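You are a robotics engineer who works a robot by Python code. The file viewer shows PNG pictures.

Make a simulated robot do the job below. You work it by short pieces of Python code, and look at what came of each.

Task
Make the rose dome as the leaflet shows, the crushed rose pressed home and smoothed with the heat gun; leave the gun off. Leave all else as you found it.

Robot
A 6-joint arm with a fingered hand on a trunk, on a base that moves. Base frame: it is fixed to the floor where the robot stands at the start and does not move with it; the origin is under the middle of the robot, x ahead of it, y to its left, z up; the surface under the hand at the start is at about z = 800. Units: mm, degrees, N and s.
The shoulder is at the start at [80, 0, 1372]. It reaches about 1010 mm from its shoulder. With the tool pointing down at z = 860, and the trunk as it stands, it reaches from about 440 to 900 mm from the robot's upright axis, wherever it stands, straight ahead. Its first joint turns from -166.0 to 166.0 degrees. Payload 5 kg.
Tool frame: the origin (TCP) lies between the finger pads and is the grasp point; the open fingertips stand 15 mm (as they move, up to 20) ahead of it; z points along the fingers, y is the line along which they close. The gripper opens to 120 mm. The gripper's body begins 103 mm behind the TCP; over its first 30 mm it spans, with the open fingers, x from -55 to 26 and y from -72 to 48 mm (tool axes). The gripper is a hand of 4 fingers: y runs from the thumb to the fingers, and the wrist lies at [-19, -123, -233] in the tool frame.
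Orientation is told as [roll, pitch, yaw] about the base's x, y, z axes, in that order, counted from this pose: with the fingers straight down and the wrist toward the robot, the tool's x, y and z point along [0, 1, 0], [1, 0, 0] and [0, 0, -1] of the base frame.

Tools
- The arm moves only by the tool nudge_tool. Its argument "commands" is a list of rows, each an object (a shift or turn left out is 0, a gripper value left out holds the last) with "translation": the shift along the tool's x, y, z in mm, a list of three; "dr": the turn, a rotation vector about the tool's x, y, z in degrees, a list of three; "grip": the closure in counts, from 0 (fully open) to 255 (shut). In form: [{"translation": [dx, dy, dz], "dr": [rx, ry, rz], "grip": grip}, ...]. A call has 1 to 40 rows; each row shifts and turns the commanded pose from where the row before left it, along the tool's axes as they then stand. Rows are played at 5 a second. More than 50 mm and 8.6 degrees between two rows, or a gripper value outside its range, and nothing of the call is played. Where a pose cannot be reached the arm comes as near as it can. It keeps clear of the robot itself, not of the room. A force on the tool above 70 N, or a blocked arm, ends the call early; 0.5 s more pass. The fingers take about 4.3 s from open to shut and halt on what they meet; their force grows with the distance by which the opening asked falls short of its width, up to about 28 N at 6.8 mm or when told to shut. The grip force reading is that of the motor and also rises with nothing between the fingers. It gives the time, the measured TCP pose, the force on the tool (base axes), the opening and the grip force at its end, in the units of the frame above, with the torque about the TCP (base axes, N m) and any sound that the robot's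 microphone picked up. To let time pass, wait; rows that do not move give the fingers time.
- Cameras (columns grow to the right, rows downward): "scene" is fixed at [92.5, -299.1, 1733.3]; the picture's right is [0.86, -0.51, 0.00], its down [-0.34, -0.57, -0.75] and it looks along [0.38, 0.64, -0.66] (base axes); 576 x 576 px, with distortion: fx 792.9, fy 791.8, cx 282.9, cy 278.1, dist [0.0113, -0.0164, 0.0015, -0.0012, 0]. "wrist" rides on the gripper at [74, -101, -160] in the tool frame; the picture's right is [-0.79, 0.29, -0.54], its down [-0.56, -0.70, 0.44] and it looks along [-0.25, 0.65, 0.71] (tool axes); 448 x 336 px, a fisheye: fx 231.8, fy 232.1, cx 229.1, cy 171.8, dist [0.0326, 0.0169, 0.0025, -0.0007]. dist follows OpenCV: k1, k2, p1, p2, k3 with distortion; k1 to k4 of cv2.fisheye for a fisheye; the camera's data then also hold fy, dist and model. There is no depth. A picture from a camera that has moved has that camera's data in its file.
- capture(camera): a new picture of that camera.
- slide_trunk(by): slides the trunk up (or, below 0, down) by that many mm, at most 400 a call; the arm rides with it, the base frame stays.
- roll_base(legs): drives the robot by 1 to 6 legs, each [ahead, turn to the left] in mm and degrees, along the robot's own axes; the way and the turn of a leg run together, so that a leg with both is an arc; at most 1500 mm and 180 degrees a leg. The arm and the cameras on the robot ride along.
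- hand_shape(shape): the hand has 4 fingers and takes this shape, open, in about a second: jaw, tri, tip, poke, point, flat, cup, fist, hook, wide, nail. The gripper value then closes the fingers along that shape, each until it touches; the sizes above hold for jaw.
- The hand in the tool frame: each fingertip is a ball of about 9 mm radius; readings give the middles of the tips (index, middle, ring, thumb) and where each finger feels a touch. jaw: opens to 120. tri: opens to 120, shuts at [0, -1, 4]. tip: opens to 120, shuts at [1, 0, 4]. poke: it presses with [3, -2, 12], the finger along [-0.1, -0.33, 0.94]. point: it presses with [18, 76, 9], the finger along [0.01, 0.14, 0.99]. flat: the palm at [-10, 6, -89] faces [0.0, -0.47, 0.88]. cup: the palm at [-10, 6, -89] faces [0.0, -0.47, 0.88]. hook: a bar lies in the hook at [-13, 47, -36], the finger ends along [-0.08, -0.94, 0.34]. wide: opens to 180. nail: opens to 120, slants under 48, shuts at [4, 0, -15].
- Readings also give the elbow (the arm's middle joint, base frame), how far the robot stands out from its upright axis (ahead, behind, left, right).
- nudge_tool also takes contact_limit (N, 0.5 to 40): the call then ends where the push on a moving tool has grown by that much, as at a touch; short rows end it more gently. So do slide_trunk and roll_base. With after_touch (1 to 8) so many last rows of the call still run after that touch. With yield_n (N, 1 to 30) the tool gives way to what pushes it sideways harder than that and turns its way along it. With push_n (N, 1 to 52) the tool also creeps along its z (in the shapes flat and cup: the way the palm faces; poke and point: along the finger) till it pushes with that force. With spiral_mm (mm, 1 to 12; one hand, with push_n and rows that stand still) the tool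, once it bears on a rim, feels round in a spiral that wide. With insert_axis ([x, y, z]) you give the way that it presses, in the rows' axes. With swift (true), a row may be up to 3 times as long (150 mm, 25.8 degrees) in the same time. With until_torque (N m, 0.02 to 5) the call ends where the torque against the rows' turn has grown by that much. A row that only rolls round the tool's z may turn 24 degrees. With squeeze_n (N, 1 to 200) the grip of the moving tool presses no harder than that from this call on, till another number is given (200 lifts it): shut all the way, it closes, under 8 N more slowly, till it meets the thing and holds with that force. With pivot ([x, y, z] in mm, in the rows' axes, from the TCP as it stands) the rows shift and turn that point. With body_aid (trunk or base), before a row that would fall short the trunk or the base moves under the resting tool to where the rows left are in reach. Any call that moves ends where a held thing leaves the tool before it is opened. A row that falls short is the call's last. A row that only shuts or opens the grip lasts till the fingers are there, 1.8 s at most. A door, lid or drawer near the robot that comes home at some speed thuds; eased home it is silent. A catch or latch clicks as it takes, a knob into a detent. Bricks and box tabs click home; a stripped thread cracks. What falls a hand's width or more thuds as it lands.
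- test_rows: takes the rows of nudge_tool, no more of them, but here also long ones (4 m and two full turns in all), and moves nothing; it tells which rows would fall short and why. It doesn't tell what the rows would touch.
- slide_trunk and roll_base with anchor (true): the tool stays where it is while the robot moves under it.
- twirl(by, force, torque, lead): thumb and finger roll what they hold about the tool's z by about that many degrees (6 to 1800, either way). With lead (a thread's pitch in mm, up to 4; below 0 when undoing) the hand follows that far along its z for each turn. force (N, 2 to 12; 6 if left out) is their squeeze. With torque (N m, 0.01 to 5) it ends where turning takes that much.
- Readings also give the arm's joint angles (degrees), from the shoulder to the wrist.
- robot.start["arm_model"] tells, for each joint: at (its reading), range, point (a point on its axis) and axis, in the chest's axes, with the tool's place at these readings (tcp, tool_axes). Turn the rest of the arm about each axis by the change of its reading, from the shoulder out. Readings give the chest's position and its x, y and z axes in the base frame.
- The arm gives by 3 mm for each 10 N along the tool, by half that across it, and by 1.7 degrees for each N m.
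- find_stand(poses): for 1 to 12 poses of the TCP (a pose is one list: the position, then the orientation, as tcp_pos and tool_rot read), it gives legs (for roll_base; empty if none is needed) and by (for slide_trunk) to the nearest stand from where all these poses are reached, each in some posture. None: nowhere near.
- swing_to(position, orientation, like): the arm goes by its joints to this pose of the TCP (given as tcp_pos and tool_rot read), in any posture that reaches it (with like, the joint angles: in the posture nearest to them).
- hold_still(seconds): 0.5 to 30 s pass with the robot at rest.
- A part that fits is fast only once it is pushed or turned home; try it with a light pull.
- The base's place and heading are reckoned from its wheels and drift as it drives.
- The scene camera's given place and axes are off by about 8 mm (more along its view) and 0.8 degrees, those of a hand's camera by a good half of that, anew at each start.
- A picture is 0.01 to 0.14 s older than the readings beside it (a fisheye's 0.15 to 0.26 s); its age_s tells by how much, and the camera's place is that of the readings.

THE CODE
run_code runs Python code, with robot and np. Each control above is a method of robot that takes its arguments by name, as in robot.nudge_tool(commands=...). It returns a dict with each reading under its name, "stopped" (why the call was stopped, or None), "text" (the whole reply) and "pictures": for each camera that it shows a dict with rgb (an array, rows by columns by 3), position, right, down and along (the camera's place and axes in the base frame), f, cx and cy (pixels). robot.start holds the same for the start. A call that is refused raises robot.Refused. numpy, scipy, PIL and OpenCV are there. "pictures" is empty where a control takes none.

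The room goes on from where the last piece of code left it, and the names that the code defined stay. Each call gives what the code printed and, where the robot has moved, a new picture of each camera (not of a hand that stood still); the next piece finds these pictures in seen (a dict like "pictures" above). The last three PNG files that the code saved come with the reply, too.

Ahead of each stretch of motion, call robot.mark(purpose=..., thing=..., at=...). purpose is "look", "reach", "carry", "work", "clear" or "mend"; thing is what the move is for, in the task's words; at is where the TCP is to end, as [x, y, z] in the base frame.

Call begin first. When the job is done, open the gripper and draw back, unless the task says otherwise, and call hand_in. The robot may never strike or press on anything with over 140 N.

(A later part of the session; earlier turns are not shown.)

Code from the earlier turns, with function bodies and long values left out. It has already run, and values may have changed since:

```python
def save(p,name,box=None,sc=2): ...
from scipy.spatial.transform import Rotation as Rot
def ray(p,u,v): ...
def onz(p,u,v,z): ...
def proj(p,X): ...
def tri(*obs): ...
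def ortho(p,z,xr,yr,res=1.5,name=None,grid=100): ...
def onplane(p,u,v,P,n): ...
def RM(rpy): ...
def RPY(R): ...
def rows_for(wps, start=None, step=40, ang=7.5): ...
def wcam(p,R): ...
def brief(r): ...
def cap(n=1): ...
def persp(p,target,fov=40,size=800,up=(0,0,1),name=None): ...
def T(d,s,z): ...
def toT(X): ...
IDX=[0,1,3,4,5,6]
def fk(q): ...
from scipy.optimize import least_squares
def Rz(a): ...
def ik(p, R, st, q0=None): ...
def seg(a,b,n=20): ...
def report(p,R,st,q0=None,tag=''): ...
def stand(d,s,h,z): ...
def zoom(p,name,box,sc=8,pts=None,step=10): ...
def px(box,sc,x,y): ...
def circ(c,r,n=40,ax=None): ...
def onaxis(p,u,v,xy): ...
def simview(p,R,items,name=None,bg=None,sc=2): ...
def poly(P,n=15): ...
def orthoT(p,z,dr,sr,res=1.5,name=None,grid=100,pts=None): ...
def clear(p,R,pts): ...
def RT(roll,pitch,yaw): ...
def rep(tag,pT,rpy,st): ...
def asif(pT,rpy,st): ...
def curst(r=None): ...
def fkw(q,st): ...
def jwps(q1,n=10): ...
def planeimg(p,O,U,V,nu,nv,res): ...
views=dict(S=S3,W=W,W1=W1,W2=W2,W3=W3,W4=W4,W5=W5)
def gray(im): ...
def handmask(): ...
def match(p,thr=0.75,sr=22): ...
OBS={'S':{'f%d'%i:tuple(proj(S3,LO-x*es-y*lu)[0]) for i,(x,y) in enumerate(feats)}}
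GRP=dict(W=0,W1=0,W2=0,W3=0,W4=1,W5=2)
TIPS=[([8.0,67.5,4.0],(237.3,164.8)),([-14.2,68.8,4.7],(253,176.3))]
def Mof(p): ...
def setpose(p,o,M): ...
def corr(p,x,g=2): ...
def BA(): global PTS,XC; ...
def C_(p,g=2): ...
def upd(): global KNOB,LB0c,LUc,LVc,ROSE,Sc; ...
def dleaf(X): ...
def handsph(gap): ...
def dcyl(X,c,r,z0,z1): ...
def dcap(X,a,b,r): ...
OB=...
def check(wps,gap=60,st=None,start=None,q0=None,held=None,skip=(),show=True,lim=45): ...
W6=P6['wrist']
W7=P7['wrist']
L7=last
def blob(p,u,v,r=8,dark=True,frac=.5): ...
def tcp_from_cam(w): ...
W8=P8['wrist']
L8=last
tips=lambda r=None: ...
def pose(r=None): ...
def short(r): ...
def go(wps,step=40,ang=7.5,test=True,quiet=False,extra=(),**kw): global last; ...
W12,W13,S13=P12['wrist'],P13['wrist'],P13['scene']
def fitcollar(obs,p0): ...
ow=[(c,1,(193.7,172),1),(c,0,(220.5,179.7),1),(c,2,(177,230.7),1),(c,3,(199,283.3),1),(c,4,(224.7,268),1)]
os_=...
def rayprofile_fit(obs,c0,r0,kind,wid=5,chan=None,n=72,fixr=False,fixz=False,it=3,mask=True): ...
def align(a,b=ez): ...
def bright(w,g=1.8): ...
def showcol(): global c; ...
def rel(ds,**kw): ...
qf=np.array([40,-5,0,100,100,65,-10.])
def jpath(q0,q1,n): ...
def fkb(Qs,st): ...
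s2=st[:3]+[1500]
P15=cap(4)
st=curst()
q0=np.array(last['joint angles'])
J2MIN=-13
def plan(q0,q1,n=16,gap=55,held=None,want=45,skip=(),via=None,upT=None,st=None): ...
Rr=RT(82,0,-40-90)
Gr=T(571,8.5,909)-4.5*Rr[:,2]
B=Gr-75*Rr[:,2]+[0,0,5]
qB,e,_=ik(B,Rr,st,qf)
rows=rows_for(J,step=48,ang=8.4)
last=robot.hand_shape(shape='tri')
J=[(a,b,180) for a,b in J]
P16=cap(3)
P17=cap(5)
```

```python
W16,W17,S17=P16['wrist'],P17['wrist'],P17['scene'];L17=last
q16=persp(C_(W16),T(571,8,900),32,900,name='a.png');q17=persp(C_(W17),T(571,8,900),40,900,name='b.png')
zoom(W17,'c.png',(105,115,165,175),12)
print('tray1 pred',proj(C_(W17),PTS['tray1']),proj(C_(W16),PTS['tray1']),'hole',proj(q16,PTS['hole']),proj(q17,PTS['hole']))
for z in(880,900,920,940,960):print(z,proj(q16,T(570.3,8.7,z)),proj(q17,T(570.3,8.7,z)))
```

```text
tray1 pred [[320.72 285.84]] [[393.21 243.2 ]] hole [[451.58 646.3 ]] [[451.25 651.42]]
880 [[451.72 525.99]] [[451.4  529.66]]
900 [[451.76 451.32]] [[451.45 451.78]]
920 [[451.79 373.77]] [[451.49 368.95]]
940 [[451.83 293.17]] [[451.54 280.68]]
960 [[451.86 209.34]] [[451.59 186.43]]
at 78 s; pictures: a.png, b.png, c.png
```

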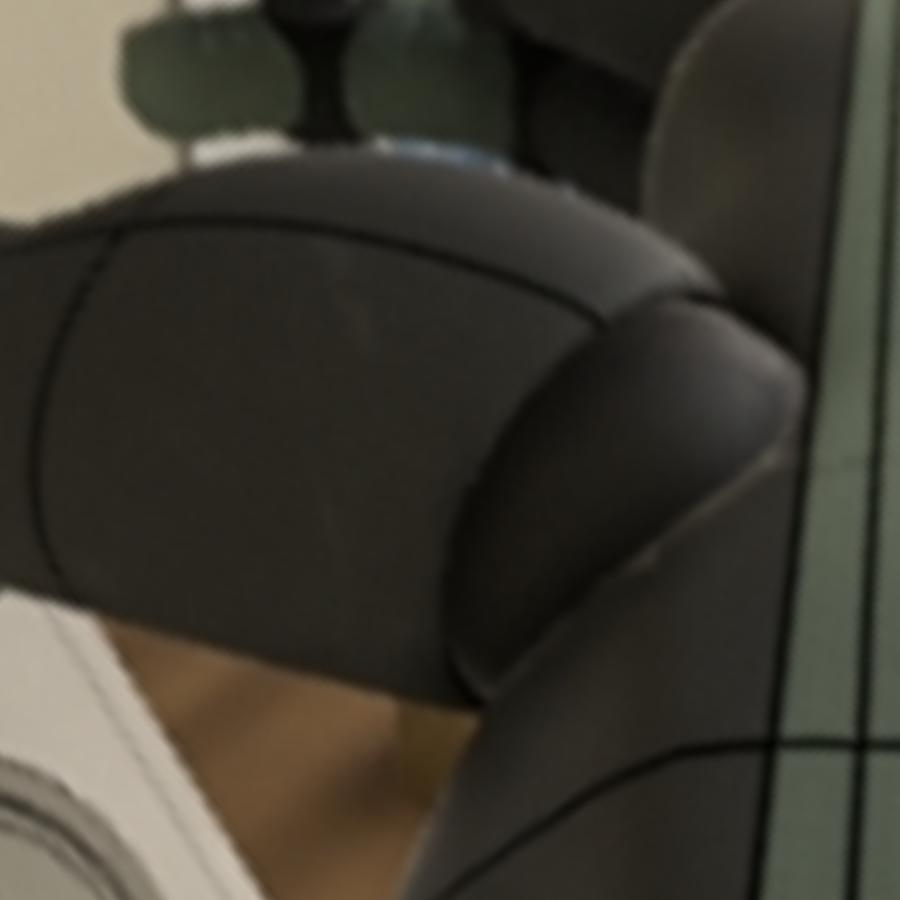

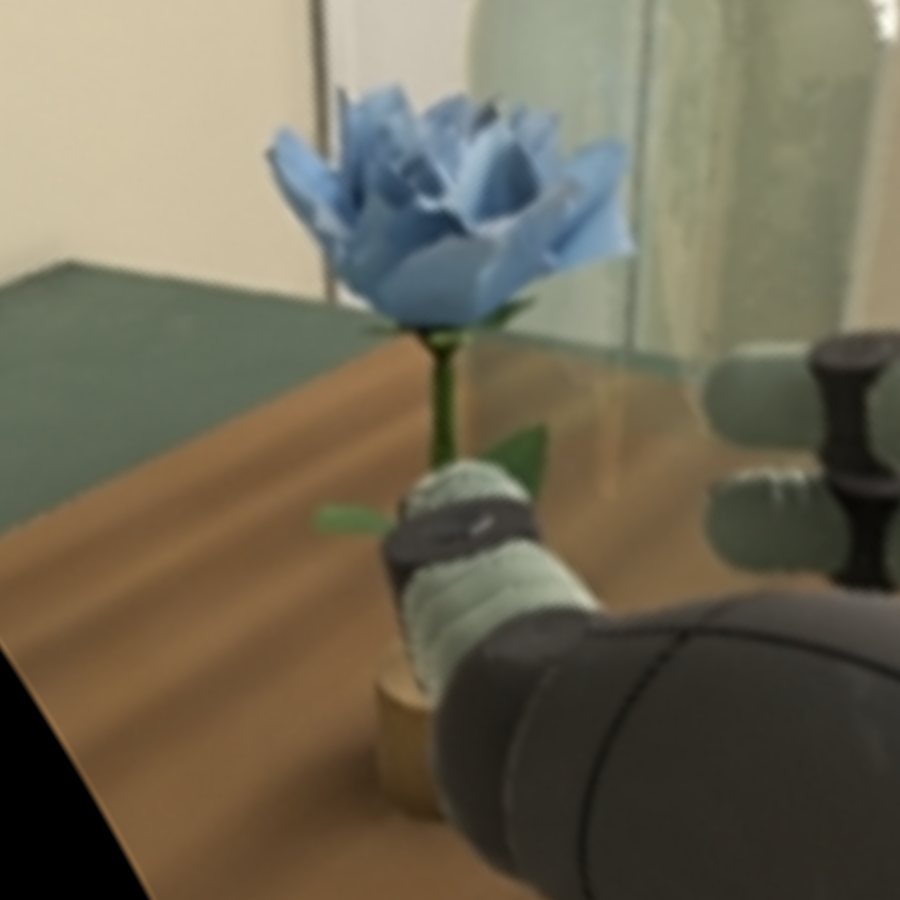

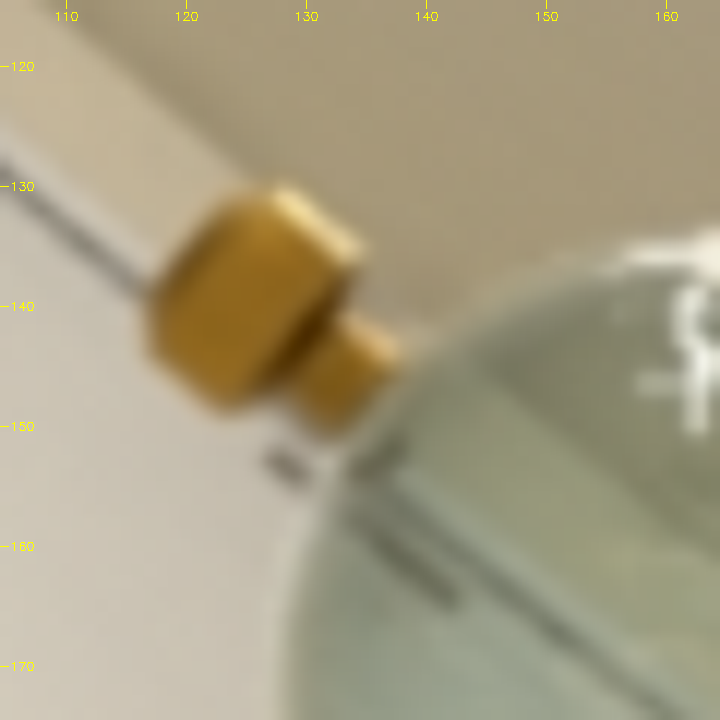

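```python
STIPS=[(tips(L7)[0],(512.8,374.5)),(tips(L7)[1],(525,379.5)),(tips(L7)[2],(537.5,382)),(tips(L7)[3],(474,396)),(tips(L8)[0],(489.5,416.5)),(tips(L8)[1],(500.7,422.3)),(tips(L17)[0],(374.5,454.5)),(tips(L17)[3],(367,426))]
# collar leaf tips seen by both cameras at pose 13
views.update(W17=W17,W13=W13,W12=W12,W8=W8,W15=P15['wrist'])
OBS['W13']={'lt%d'%k:uv for _,k,uv,_ in ow};OBS['S'].update({'lt%d'%k:uv for _,k,uv,_ in os_ if k>=0})
OBS['W13']['post']=(135.75,226.2);OBS['W12']=dict(post=(29.4,192.9));OBS['W15']=dict(post=(107.5,224.6));OBS['W8']=dict(collar=(197.2,224.7),hole=(172.8,328.5))
OBS['W17']=dict(tray1=(323,290.5),knob=(125.3,139.5));OBS['S']['knob']=(559,459.5);OBS['W1']['knob']=(288.5,291)
def BA():
    global XC,PTS
    names=[n for n in sorted({n for o in OBS.values() for n in o}) if sum(n in o for o in OBS.values())>1]
    X0=np.array([tri(*[(views[k],*o[n]) for k,o in OBS.items() if n in o])[0] for n in names])
    wk=[k for k in OBS if k!='S'];nb=18+6*len(wk)
    def f(x,det=False):
        X=x[nb:].reshape(-1,3);res=[x[0:3]/4,x[3:6]/.4,x[6:9]/10,x[9:12]/.7,x[12:18]/np.array([10,10,1.5]*2),x[18:nb]/np.array(([.7]*3+[.08]*3)*len(wk))]
        for k,o in OBS.items():
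            c=corr(views[k],x,GRP.get(k,2))
            if k!='S':
                a=x[18+6*wk.index(k):][:6];c=setpose(c,c['position']+a[:3],Mof(c)@Rot.from_rotvec(a[3:],degrees=True).as_matrix())
            else:
                e=proj(c,[t[0] for t in STIPS])-np.array([t[1] for t in STIPS]);res.append(e.ravel()/1.)
                if det:print('stips',e.round(1).tolist())
            ii=[i for i,n in enumerate(names) if n in o]
            if not ii: continue
            e=proj(c,X[ii])-np.array([o[names[i]] for i in ii]);res.append(e.ravel()/.3)
            if det:print(k,len(ii),'rms %.2f'%np.sqrt((e**2).mean()),a if k!='S' else '')
        c=corr(wcam(np.zeros(3),np.eye(3)),x);e=proj(c,[t[0] for t in TIPS])-np.array([t[1] for t in TIPS]);res.append(e.ravel()/.7)
        if det:print('tips',e.round(1).tolist())
        return np.concatenate(res)
    s_=least_squares(f,np.r_[XC,np.zeros(nb-18),X0.ravel()],loss='soft_l1',x_scale='jac',max_nfev=25);f(s_.x,True)
    XC=s_.x[:18];PTS=dict(zip(names,s_.x[nb:].reshape(-1,3)));sd=np.sqrt(np.diag(np.linalg.inv(s_.jac.T@s_.jac)))
    print(XC,sd[:18],sep='\n')
    for i,n in enumerate(names):
        if n[0] not in 'fl':print(n,toT(PTS[n]),sd[nb+3*i:nb+3*i+3])
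TIPS+=[([10.7,25.3,5.6],(222.7,193.3)),([-12.1,26.6,4.4],(242,205)),([7.8,37.4,5.1],(229.7,186.5)),([-13.7,39.4,4.8],(246.7,197.8))]
BA();upd()
def lineplane(c,a,b):
    o,d1=ray(c,*a);_,d2=ray(c,*b);n=np.cross(d1,d2);return o,n/np.linalg.norm(n)
def line_at(pl,z):
    A=np.array([n for o,n in pl]);b=np.array([n@o for o,n in pl]);xy=np.linalg.lstsq(A[:,:2],b-A[:,2]*z,rcond=None)[0];return np.r_[xy,z]
def back(q,cam0,u,v): o,d=ray(q,u,v);return proj(cam0,o+d*300)[0]
W17c=C_(W17)
pl=[lineplane(Sc,(421.8,479),(424.6,456)),lineplane(W17c,(185.5,237),(201,247.3))]
for z in(846,880,905,924):print(toT(line_at(pl,z)))
print('leaf2 tip',toT(tri((Sc,402,431),(C_(W6),56,283),(W17c,197.7,275))[0]),'leaf1 tip',toT(tri((Sc,449.5,482),(W17c,206,227.5))[0]))
q17=persp(W17c,T(571,8,900),40,900);zoom(q17,'a.png',(200,50,700,850),1.2,pts=[line_at(pl,z) for z in range(850,931,10)],step=100)
```

```text
stips [[-137.8, 89.2], [-153.5, 95.8], [-173.4, 103.4], [-109.1, 21.5], [0.4, -1.5], [1.0, -2.1], [0.1, -0.4], [-0.3, -1.2]]
S 38 rms 0.83 
W 20 rms 0.18 [-0.08 -0.23 -1.84 -0.03 -0.01  0.  ]
W1 24 rms 0.28 [-0.05  0.43 -0.26 -0.01  0.02 -0.02]
W2 8 rms 0.55 [ 0.48 -0.74 -0.46 -0.06  0.17  0.25]
W3 2 rms 0.09 [-0.46  0.08 -0.38  0.03 -0.04  0.01]
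W4 8 rms 0.23 [0.01 0.08 0.02 0.06 0.08 0.19]
W5 25 rms 0.18 [ 0.02 -0.33 -0.26 -0.05  0.02 -0.04]
W6 10 rms 0.43 [ 0.96 -0.91 -0.29 -0.12  0.01  0.02]
W7 6 rms 0.11 [ 0.35 -0.47  0.18 -0.01  0.04  0.02]
W13 6 rms 0.09 [-0.44 -0.03 -0.36 -0.06 -0.02 -0.01]
W12 1 rms 0.11 [ 0.03  1.08 -0.01  0.02 -0.04  0.02]
W15 1 rms 0.06 [-0.12  0.29 -0.22  0.01 -0.02  0.01]
W8 2 rms 0.16 [-0.    0.09 -0.77  0.01 -0.02 -0.  ]
W17 2 rms 0.12 [-0.44 -2.21  0.31  0.05 -0.01 -0.03]
tips [[0.3, -0.3], [0.4, -0.7], [-0.2, 0.8], [0.3, 0.1], [-0.8, -0.4], [-0.2, -1.7]]
[  3.21  -0.48  -0.72   0.16   0.11   0.11   7.9   -3.75 -19.36  -0.03
  -0.42   0.31   1.28   0.57   0.76  -2.51   3.69   0.24]
[0.64 0.75 1.09 0.16 0.13 0.11 3.81 3.67 2.86 0.18 0.2  0.15 1.09 1.35
 0.12 4.69 4.2  0.42]
BR [557.32 107.45 804.23] [1.92 1.58 7.22]
TR [ 708.84  109.52 1068.33] [0.9  0.69 0.99]
collar [671.16   0.14 830.5 ] [0.78 0.75 1.31]
hole [570.69   6.01 841.81] [0.73 0.76 1.15]
knob [ 570.05 -152.47 1051.37] [0.91 0.93 0.98]
post [870.22 536.45 850.49] [1.19 1.   1.3 ]
tray1 [503.11  90.46 803.67] [0.82 0.85 1.6 ]
tray2 [780.31  52.77 804.96] [1.42 0.89 2.06]
tray3 [ 728.72 -279.89  821.95] [5.08 8.47 9.95]
leaflet [562.92 109.42 797.97] [ 708.31  106.98 1068.3 ] [ 700.82  526.48 1067.37] 306.9630953754669 419.56421489196447
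rose [573.12   5.7  804.31] knob [ 570.42 -152.6  1053.7 ]
[572.98   7.12 846.  ]
[572.22   8.07 880.  ]
[571.67   8.77 905.  ]
[571.25   9.31 924.  ]
leaf2 tip [576.64  51.8  901.2 ] leaf1 tip [565.4  -37.76 889.7 ]
at 78 s; pictures: a.png
```

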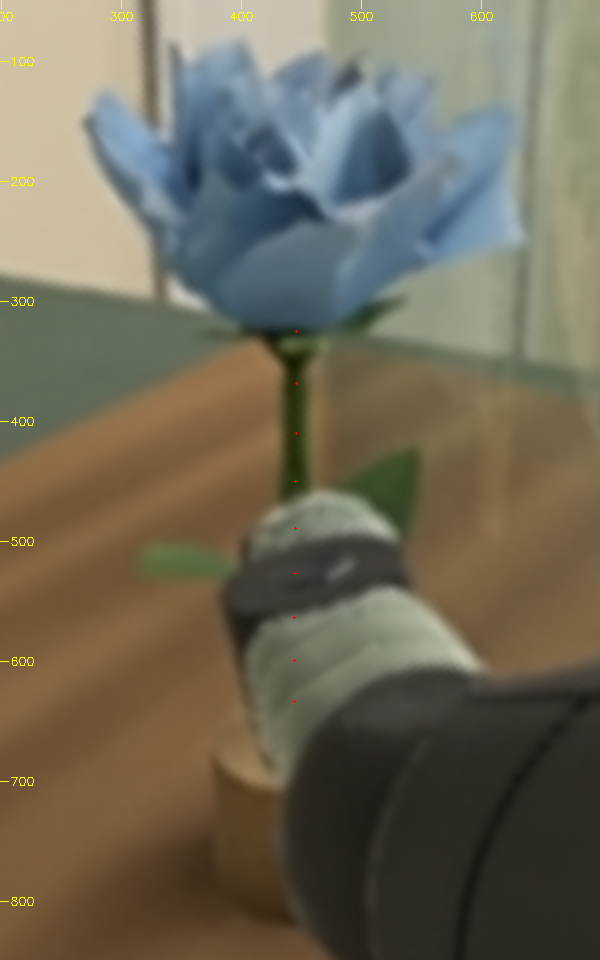

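```python
L7['pictures']['wrist']=W7
STIPS[:4]=[(tips(L7)[i],STIPS[i][1]) for i in range(4)]
BA();upd()
for n,uv in OBS['S'].items():
    if n in PTS:
        e=proj(Sc,PTS[n])[0]-uv
        if np.abs(e).max()>.5:print(n,e)
W17c=C_(W17)
pl=[lineplane(Sc,(421.8,479),(424.6,456)),lineplane(W17c,(185.5,237.4),(201,247.5))]
for z in(846,880,905,924):print(toT(line_at(pl,z)))
L2T=tri((Sc,402,431),(C_(W6),56,283),(W17c,197.7,275))[0];L1T=tri((Sc,449.5,482),(W17c,206,227.5))[0]
print('leaf2 tip',toT(L2T),'leaf1 tip',toT(L1T),'calyx',toT(onaxis(W17c,184.5,236.3,line_at(pl,920)[:2])))
for n,uv in dict(l1=(423,472),l2=(424,461)).items():print(n,toT(onaxis(Sc,*uv,line_at(pl,870)[:2])))
```

```text
stips [[-0.1, -1.9], [0.5, -2.3], [0.3, -2.2], [-1.3, -3.1], [0.1, -1.7], [0.8, -2.3], [-0.3, -0.5], [-0.8, -1.4]]
S 38 rms 1.19 
W 20 rms 0.19 [-0.16 -0.21 -1.47 -0.05 -0.01 -0.02]
W1 24 rms 0.31 [-0.07  0.34 -0.32 -0.   -0.   -0.03]
W2 8 rms 0.58 [ 0.49 -1.01 -0.28 -0.06  0.18  0.26]
W3 2 rms 0.11 [-0.33 -0.13 -0.56  0.01 -0.06  0.03]
W4 8 rms 0.36 [-0.04  0.15  0.29  0.15  0.08  0.2 ]
W5 25 rms 0.26 [ 0.   -0.64 -0.22 -0.07  0.03 -0.06]
W6 10 rms 0.47 [ 0.64 -0.76 -0.05 -0.1   0.02  0.02]
W7 6 rms 0.09 [-0.14 -0.34 -1.04  0.01  0.08 -0.02]
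W13 6 rms 0.09 [-0.06  0.12 -0.23 -0.02 -0.01 -0.02]
W12 1 rms 0.11 [ 0.22  0.86  0.03  0.03 -0.03  0.04]
W15 1 rms 0.08 [-0.17  0.32 -0.28  0.01 -0.03  0.01]
W8 2 rms 0.10 [-0.19  0.34 -1.13  0.   -0.02  0.01]
W17 2 rms 0.12 [-0.44 -2.25  0.6   0.07 -0.02 -0.03]
tips [[0.3, -0.7], [0.5, -1.0], [-0.2, 0.6], [0.4, -0.0], [-0.8, -0.7], [-0.1, -1.9]]
[  3.09  -0.3    0.2    0.13   0.13   0.13   8.05  -3.79 -16.73  -0.06
  -0.39   0.32   1.34   0.5    0.73  -2.56   2.41   0.21]
[0.67 0.76 1.11 0.16 0.14 0.11 3.87 3.75 2.9  0.19 0.2  0.16 1.14 1.44
 0.13 4.95 4.67 0.44]
BR [556.99 106.76 801.8 ] [2.23 1.88 8.6 ]
TR [ 709.58  108.66 1066.46] [0.94 0.74 1.16]
collar [671.27  -0.46 829.54] [0.73 0.67 1.31]
hole [570.71   5.69 840.72] [0.77 1.1  1.56]
knob [ 569.99 -152.58 1051.26] [0.92 0.88 1.04]
post [870.87 535.34 849.4 ] [1.14 1.   1.33]
tray1 [503.36  89.88 803.95] [0.81 0.84 1.54]
tray2 [780.05  51.97 805.07] [1.33 0.87 2.01]
tray3 [ 728.6  -280.31  822.01] [ 5.19  8.74 10.24]
leaflet [563.28 108.74 798.06] [ 706.93  105.37 1069.22] [ 702.09  525.84 1065.84] 306.8830602199053 420.50916818692457
rose [573.32   5.22 804.51] knob [ 570.42 -152.6  1053.5 ]
f2 [ 0.18 -1.77]
f8 [ 0.2  -0.55]
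f9 [ 0.02 -1.24]
f18 [0.26 0.87]
f20 [0.12 0.75]
f21 [-0.05  0.75]
collar [0.51 0.21]
hole [-0.67  0.66]
TR [-0.99 -0.52]
lt0 [4.11 0.53]
lt4 [2.58 0.79]
lt3 [3.08 2.59]
lt2 [4.24 3.25]
lt1 [5.09 1.55]
[573.02   6.54 846.  ]
[572.46   7.64 880.  ]
[572.05   8.45 905.  ]
[571.74   9.06 924.  ]
leaf2 tip [576.94  51.32 900.9 ] leaf1 tip [565.65 -38.02 889.5 ] calyx [571.44   8.75 923.29]
l1 [573.11   6.52 856.52]
l2 [572.43   7.63 880.5 ]
at 78 s; pictures: none, as the robot has not moved
```

```python
Rr=RT(89,0,-33-90);SP=T(572,8.5,906);Gr=SP-4.8*Rr[:,2]
check([(Gr-45*Rr[:,2],RT(87,0,-127)),(Gr-18*Rr[:,2],Rr),(Gr,Rr)],gap=26)
r=go([(Gr-45*Rr[:,2],RT(87,0,-127),198),(Gr-18*Rr[:,2],Rr)],step=12,contact_limit=2)
def showrose(n=4):
    global Pn
    Pn=cap(n);pts=np.vstack([tips(),[line_at(pl,z) for z in range(850,931,10)]])
    zoom(C_(Pn['wrist']),'a.png',(140,140,300,310),5.5,pts=pts,step=20);zoom(C_(Pn['scene']),'b.png',(350,385,480,515),7,pts=pts,step=20)
showrose();P18=Pn
```

```text
[530.  36. 907.] q [38. -8. 71. 79. 65. 28.] err 0 {'bloom': (18, 'finger')}
[553.  21. 906.] q [43. -6. 66. 72. 59. 34.] err 0 {'table': (40, 'fore'), 'bloom': (0, 'finger')}
[568.  11. 906.] q [44. -3. 64. 71. 58. 34.] err 0 {'table': (40, 'fore'), 'bloom': (-1, 'finger')}
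time_s: 81.0 | tcp_pos: [534.6, 143.5, 906.8] | tool_rot: [88.4, -0.3, -110.0] | force: [0.7, 0.7, -0.6] | wrist_torque: [-0.02, -0.03, -0.02] | finger_gap: 28.2 | grip_force: 0.1 | fingertips: [[11.2, 21.9, 4.9], [-10.9, 22.4, 4.6], [-33.0, -7.9, -65.2], [0.2, -23.4, 3.4]] | joint angles: [42.9, -6.1, 0.0, 66.8, 71.9, 59.1, 32.8]
  T [552.    21.34 905.56] [  88.39   -0.24 -122.93]
at 81 s; pictures: scene, wrist, a.png, b.png
```

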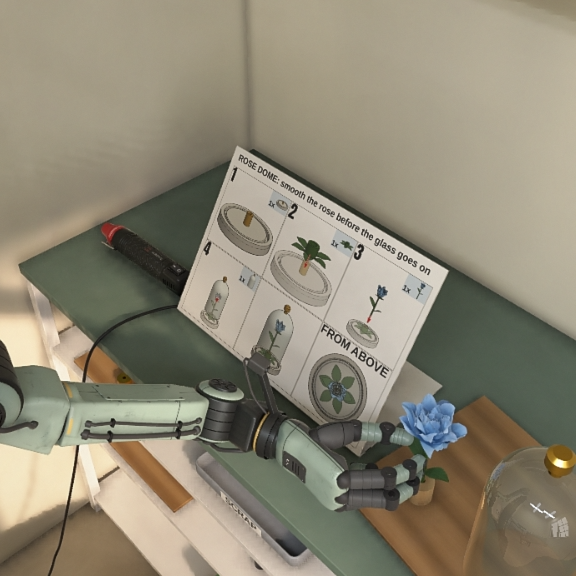

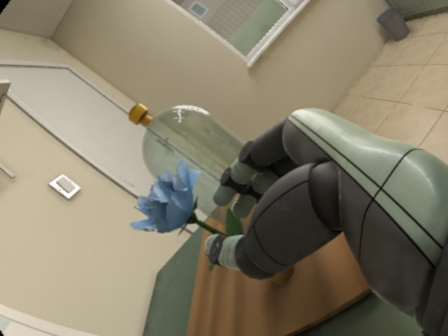

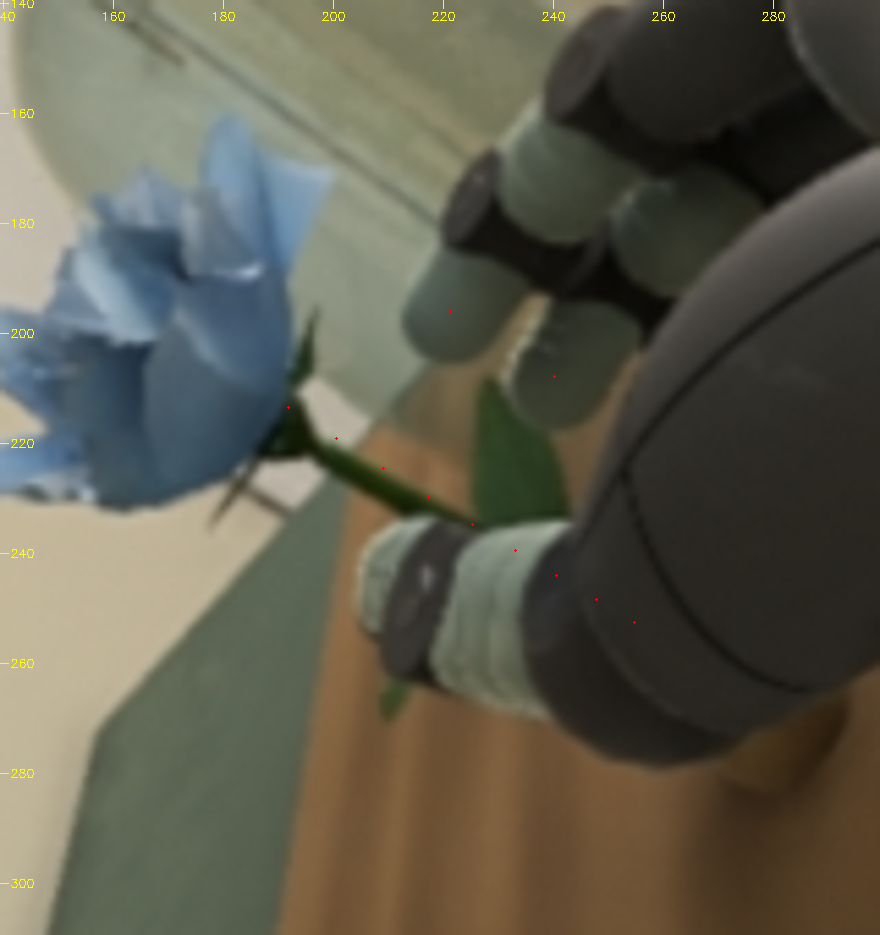

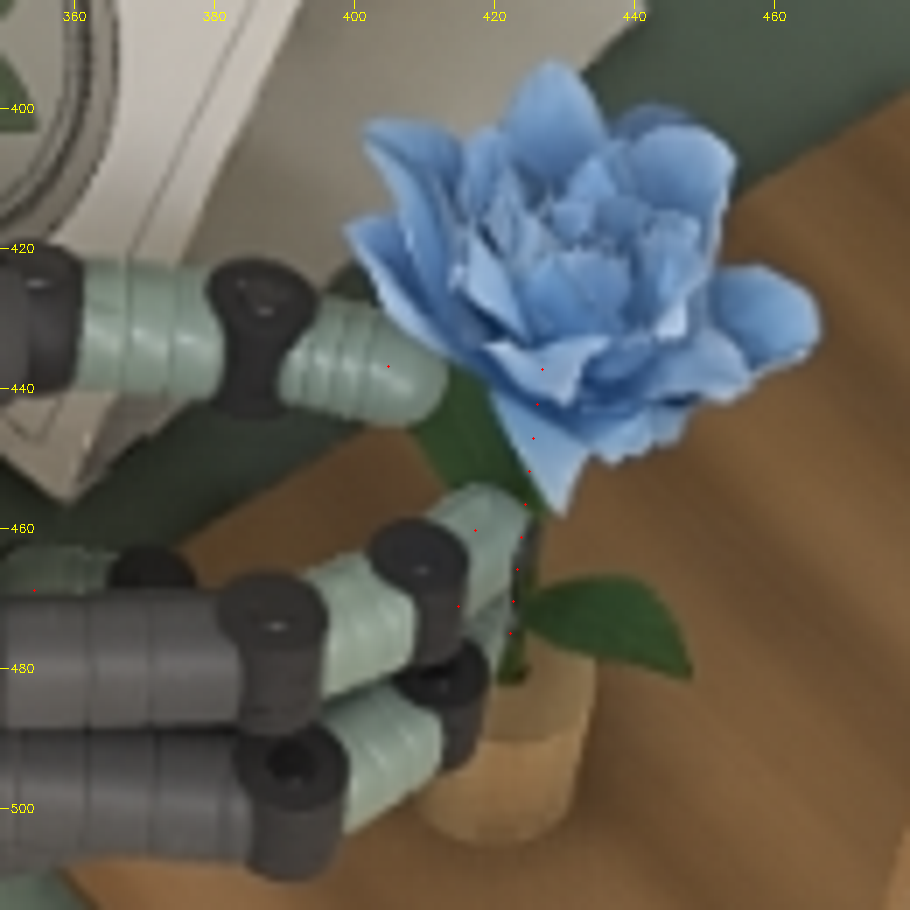

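```python
pl=[lineplane(Sc,(422.4,480),(425.2,460)),lineplane(C_(P18['wrist']),(198.5,221.7),(212,229.5))]
p,R=pose()
for z in(846,880,907,924):print(toT(line_at(pl,z)),R.T@(line_at(pl,z)-p))
SP=line_at(pl,908);Gr=SP-4.8*Rr[:,2]+0.5*Rr[:,1]
r=go([(p+[0,0,2.5]+4*Rr[:,2],Rr,215),(Gr,Rr)],step=5,contact_limit=2)
showrose();P19=Pn
```

```text
[573.85   5.88 846.  ] [-58.79   0.86  28.4 ]
[574.46   7.34 880.  ] [-24.8   -0.57  27.17]
[574.95   8.51 907.  ] [ 2.18 -1.7  26.18]
[575.26   9.24 924.  ] [19.18 -2.41 25.57]
time_s: 82.3 | tcp_pos: [555.1, 139.0, 910.3] | tool_rot: [89.0, 0.0, -109.9] | force: [-0.5, -0.8, 0.3] | wrist_torque: [0.0, -0.01, 0.01] | finger_gap: 16.2 | grip_force: 0.0 | fingertips: [[11.1, 18.0, 4.8], [-10.9, 18.4, 5.4], [-32.5, -7.3, -65.8], [0.0, -19.2, 4.1]] | joint angles: [43.8, -3.3, 0.0, 64.4, 71.3, 58.4, 33.4]
  T [571.04  10.22 910.11] [  88.96    0.12 -123.07]
at 82 s; pictures: scene, wrist, a.png, b.png
```

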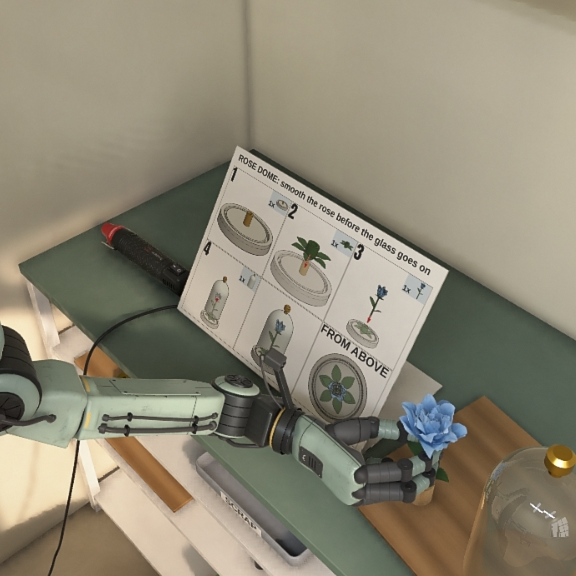

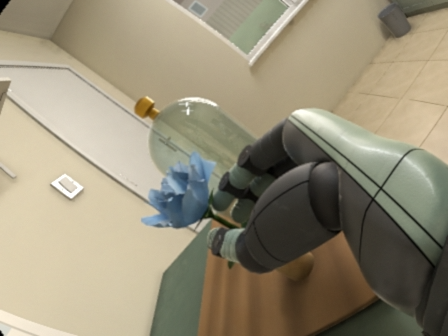

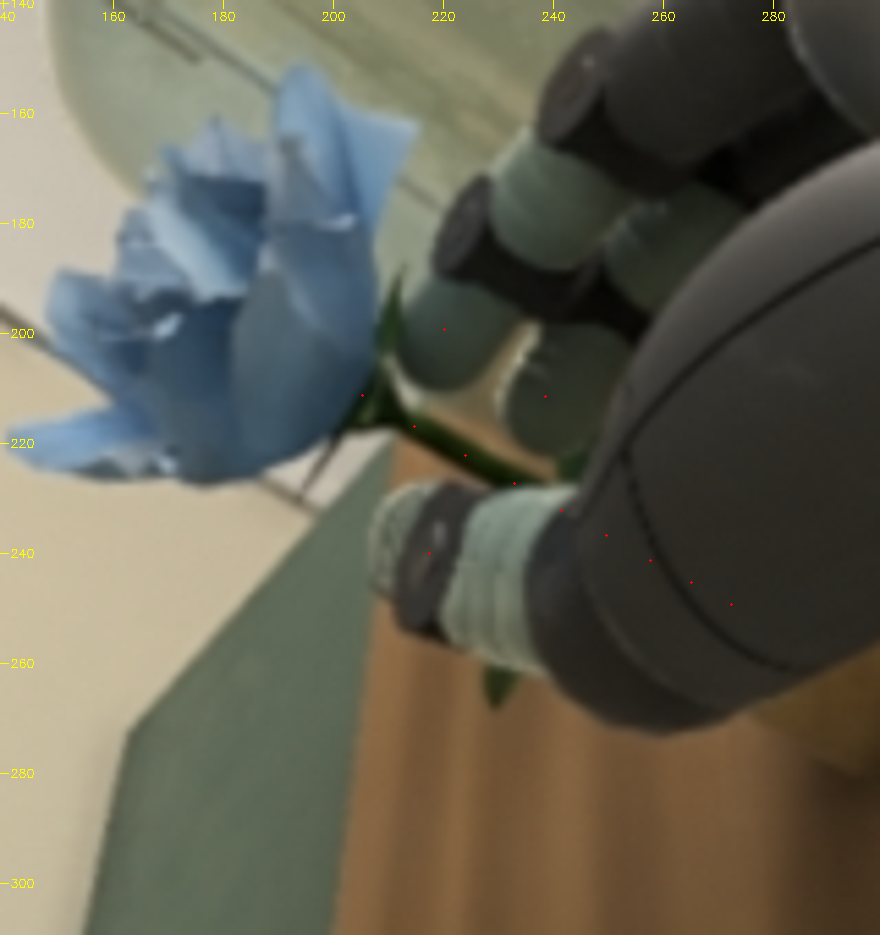

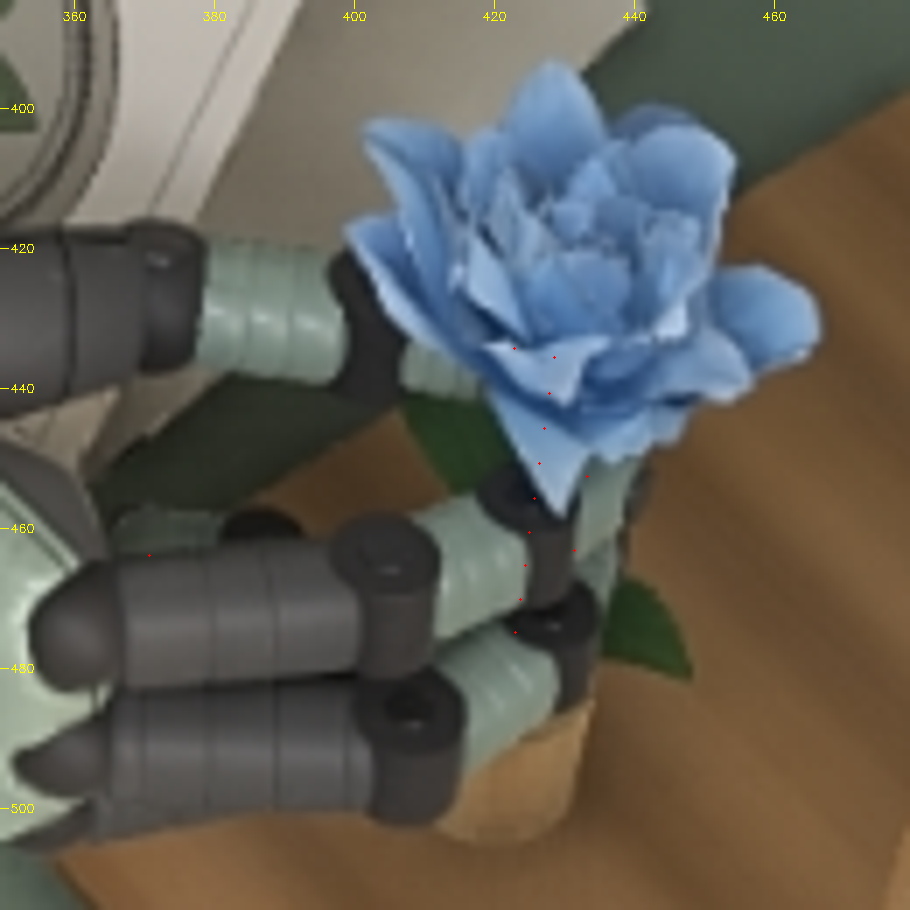

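```python
p,R=pose()
r=go([(p-[0,0,2]-0.5*R[:,2],R)],extra=[{'grip':255},{},{}],squeeze_n=12)
showrose();P20=Pn
```

```text
time_s: 84.4 | tcp_pos: [555.7, 139.0, 908.1] | tool_rot: [89.0, 0.0, -109.9] | force: [-0.3, 0.9, 0.2] | mean force: [0.23, -0.27, -0.33] | wrist_torque: [0.03, -0.02, 0.02] | finger_gap: 0.4 | grip_force: 8.3 | fingertips: [[11.9, 8.9, 5.0], [-12.2, 9.8, 3.4], [-33.4, -6.6, -74.6], [-0.1, -11.4, 4.0]] | touch: [[13.8, 1.6, 4.5], [-11.8, 3.0, 3.5], -, [2.3, -4.1, 4.5]] | joint angles: [43.7, -3.2, 0.0, 63.9, 71.1, 58.5, 33.9]
  T [570.29  12.1  906.22] [  88.98    0.31 -122.9 ]
at 84 s; pictures: scene, wrist, a.png, b.png
```

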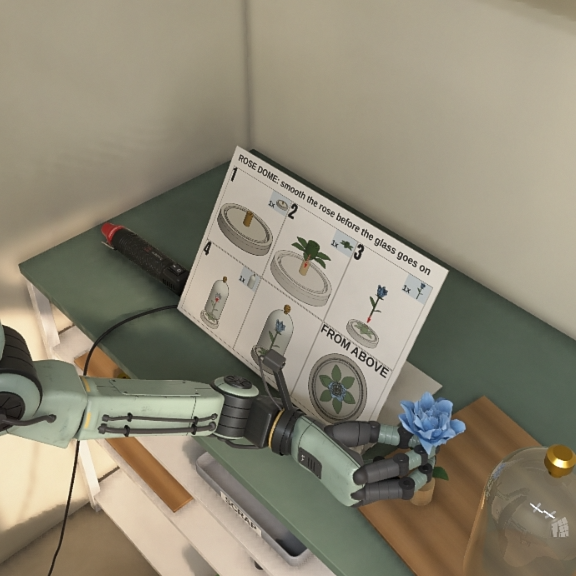

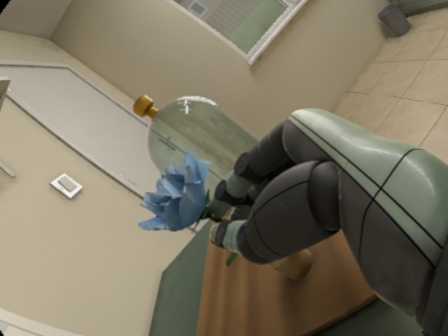

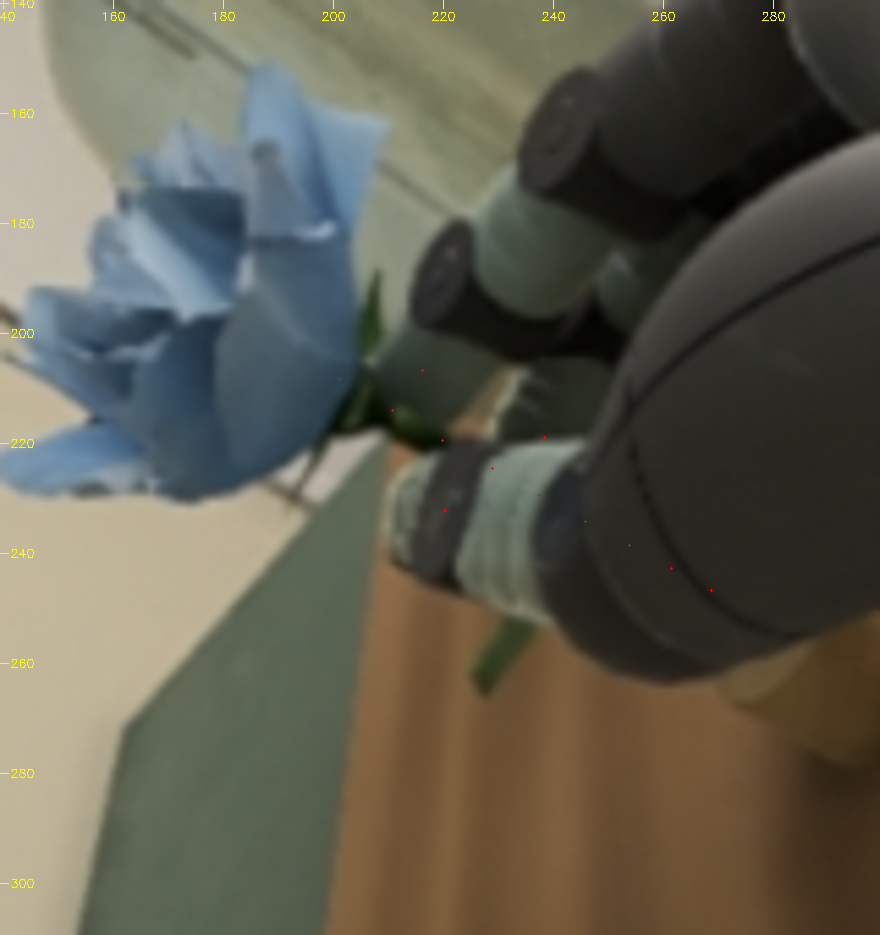

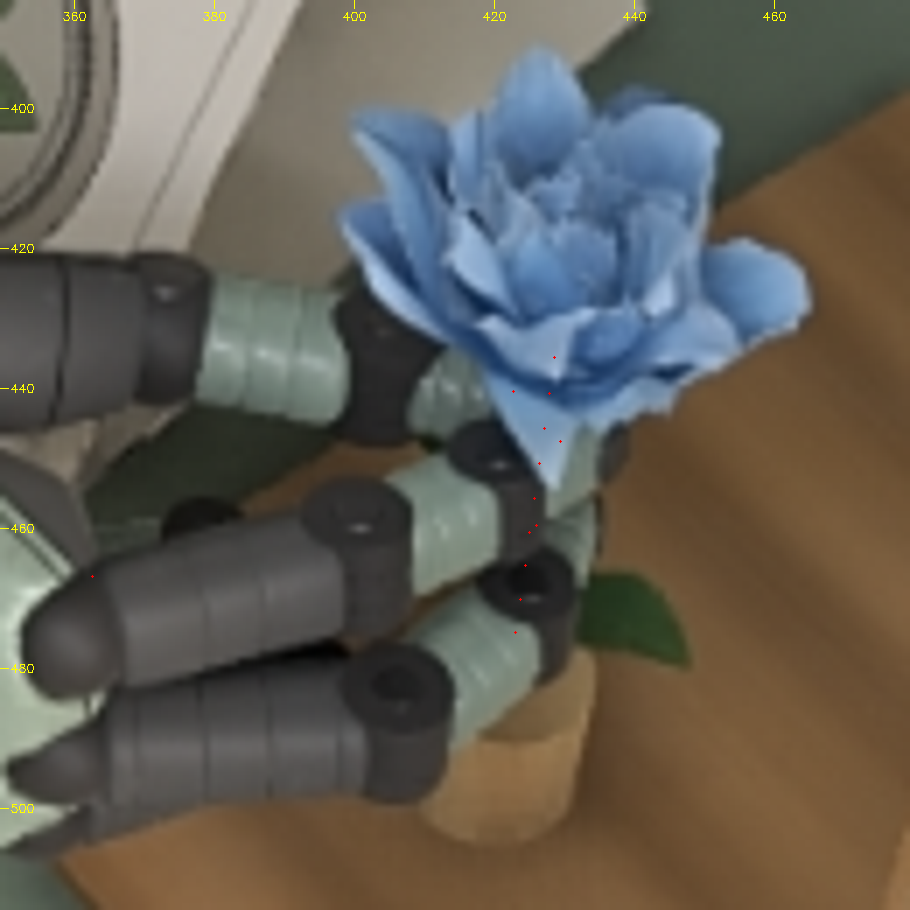

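```python
robot.mark(purpose='carry',thing='crushed rose into the post of the base',at=T(866,536,930).tolist())
r=rel([T(0,1,20),T(0,1.5,38)],step=7,contact_limit=4)
P21=cap(5);L21=last
zoom(C_(P21['wrist']),'a.png',(130,130,360,336),4.5,step=20);zoom(C_(P21['scene']),'b.png',(360,350,490,515),6,step=20)
```

```text
time_s: 87.2 | tcp_pos: [555.1, 141.3, 965.4] | tool_rot: [89.4, 0.1, -109.9] | force: [0.9, -0.8, -0.8] | wrist_torque: [0.02, 0.01, 0.04] | finger_gap: 0.7 | grip_force: 8.3 | fingertips: [[11.9, 8.9, 5.0], [-12.2, 10.7, 3.6], [-33.3, -4.0, -77.7], [-0.1, -11.4, 4.0]] | touch: [[13.9, 1.8, 4.4], [-11.8, 3.5, 3.3], -, [1.3, -2.9, 3.6]] | joint angles: [43.3, -7.8, 0.0, 79.4, 77.8, 56.1, 21.7]
  T [570.77  13.43 964.44] [  89.33    0.16 -122.97]
at 87 s; pictures: scene, wrist, a.png, b.png
```

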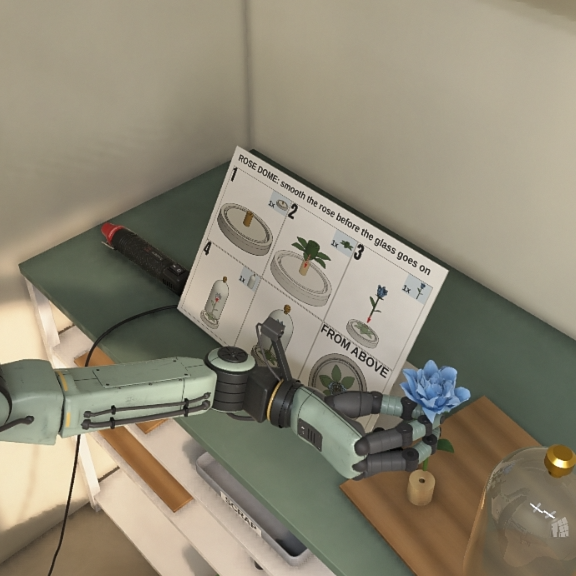

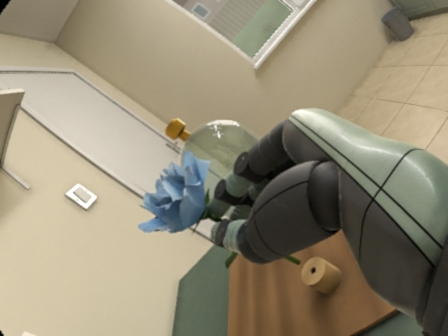

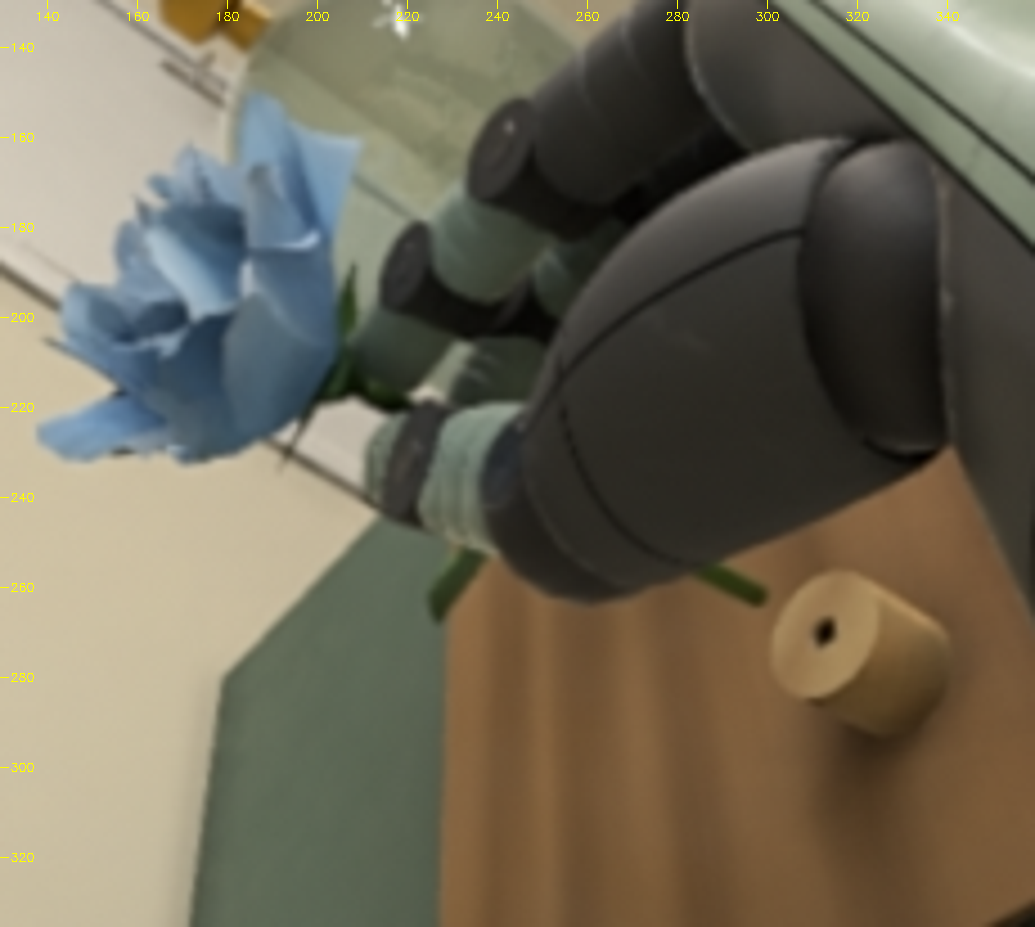

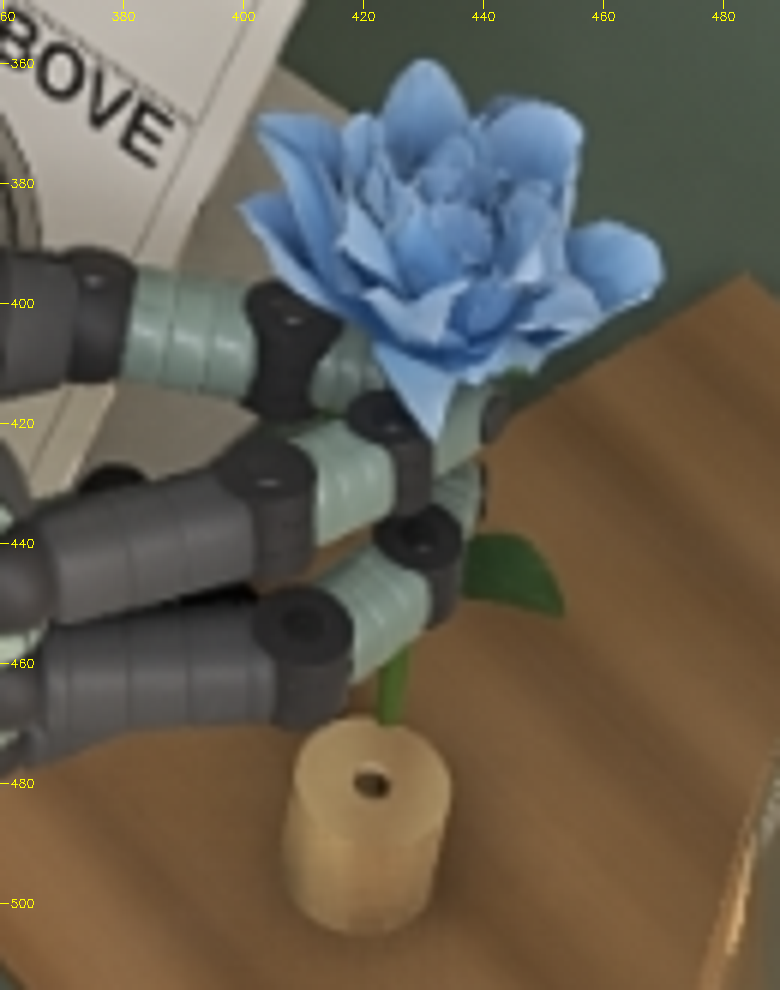

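```python
W21c=C_(P21['wrist']);p,R=pose()
zoom(W21c,'a.png',(275,245,345,300),14,step=5);zoom(P21['scene'],'b.png',(400,450,445,495),18,step=5)
Xt,e=tri((W21c,298.7,262.7),(Sc,424.6,468.7));Xh,e2=tri((W21c,312.8,270),(Sc,421.5,479.8))
print(toT(Xt),e,toT(Xh),e2,'tip in tool',R.T@(Xt-p))
print(toT(tri((W21c,312.8,270),(C_(W7),119.7,327.8),(C_(W8),172.8,328.5))[0]))
o,d=ray(W21c,298.7,262.7);o=R.T@(o-p);d=R.T@d
for x in(-96,-98,-100,-102,-104):print(o+d*(x-o[0])/d[0])
o,d=ray(W21c,214,217);o=R.T@(o-p);d=R.T@d;print('upper stem',o+d*(4.4-o[2])/d[2])
```

```text
[573.98   5.83 863.2 ] [0.5, 0.5] [572.56   6.36 839.2 ] [0.2, 0.2] tip in tool [-101.14    4.92    8.02]
[571.2    7.59 842.8 ]
[-96.     1.87   2.4 ]
[-98.     3.08   4.35]
[-100.      4.3     6.31]
[-102.      5.51    8.26]
[-104.      6.73   10.22]
upper stem [10.45 -1.57  4.4 ]
at 87 s; pictures: a.png, b.png
```

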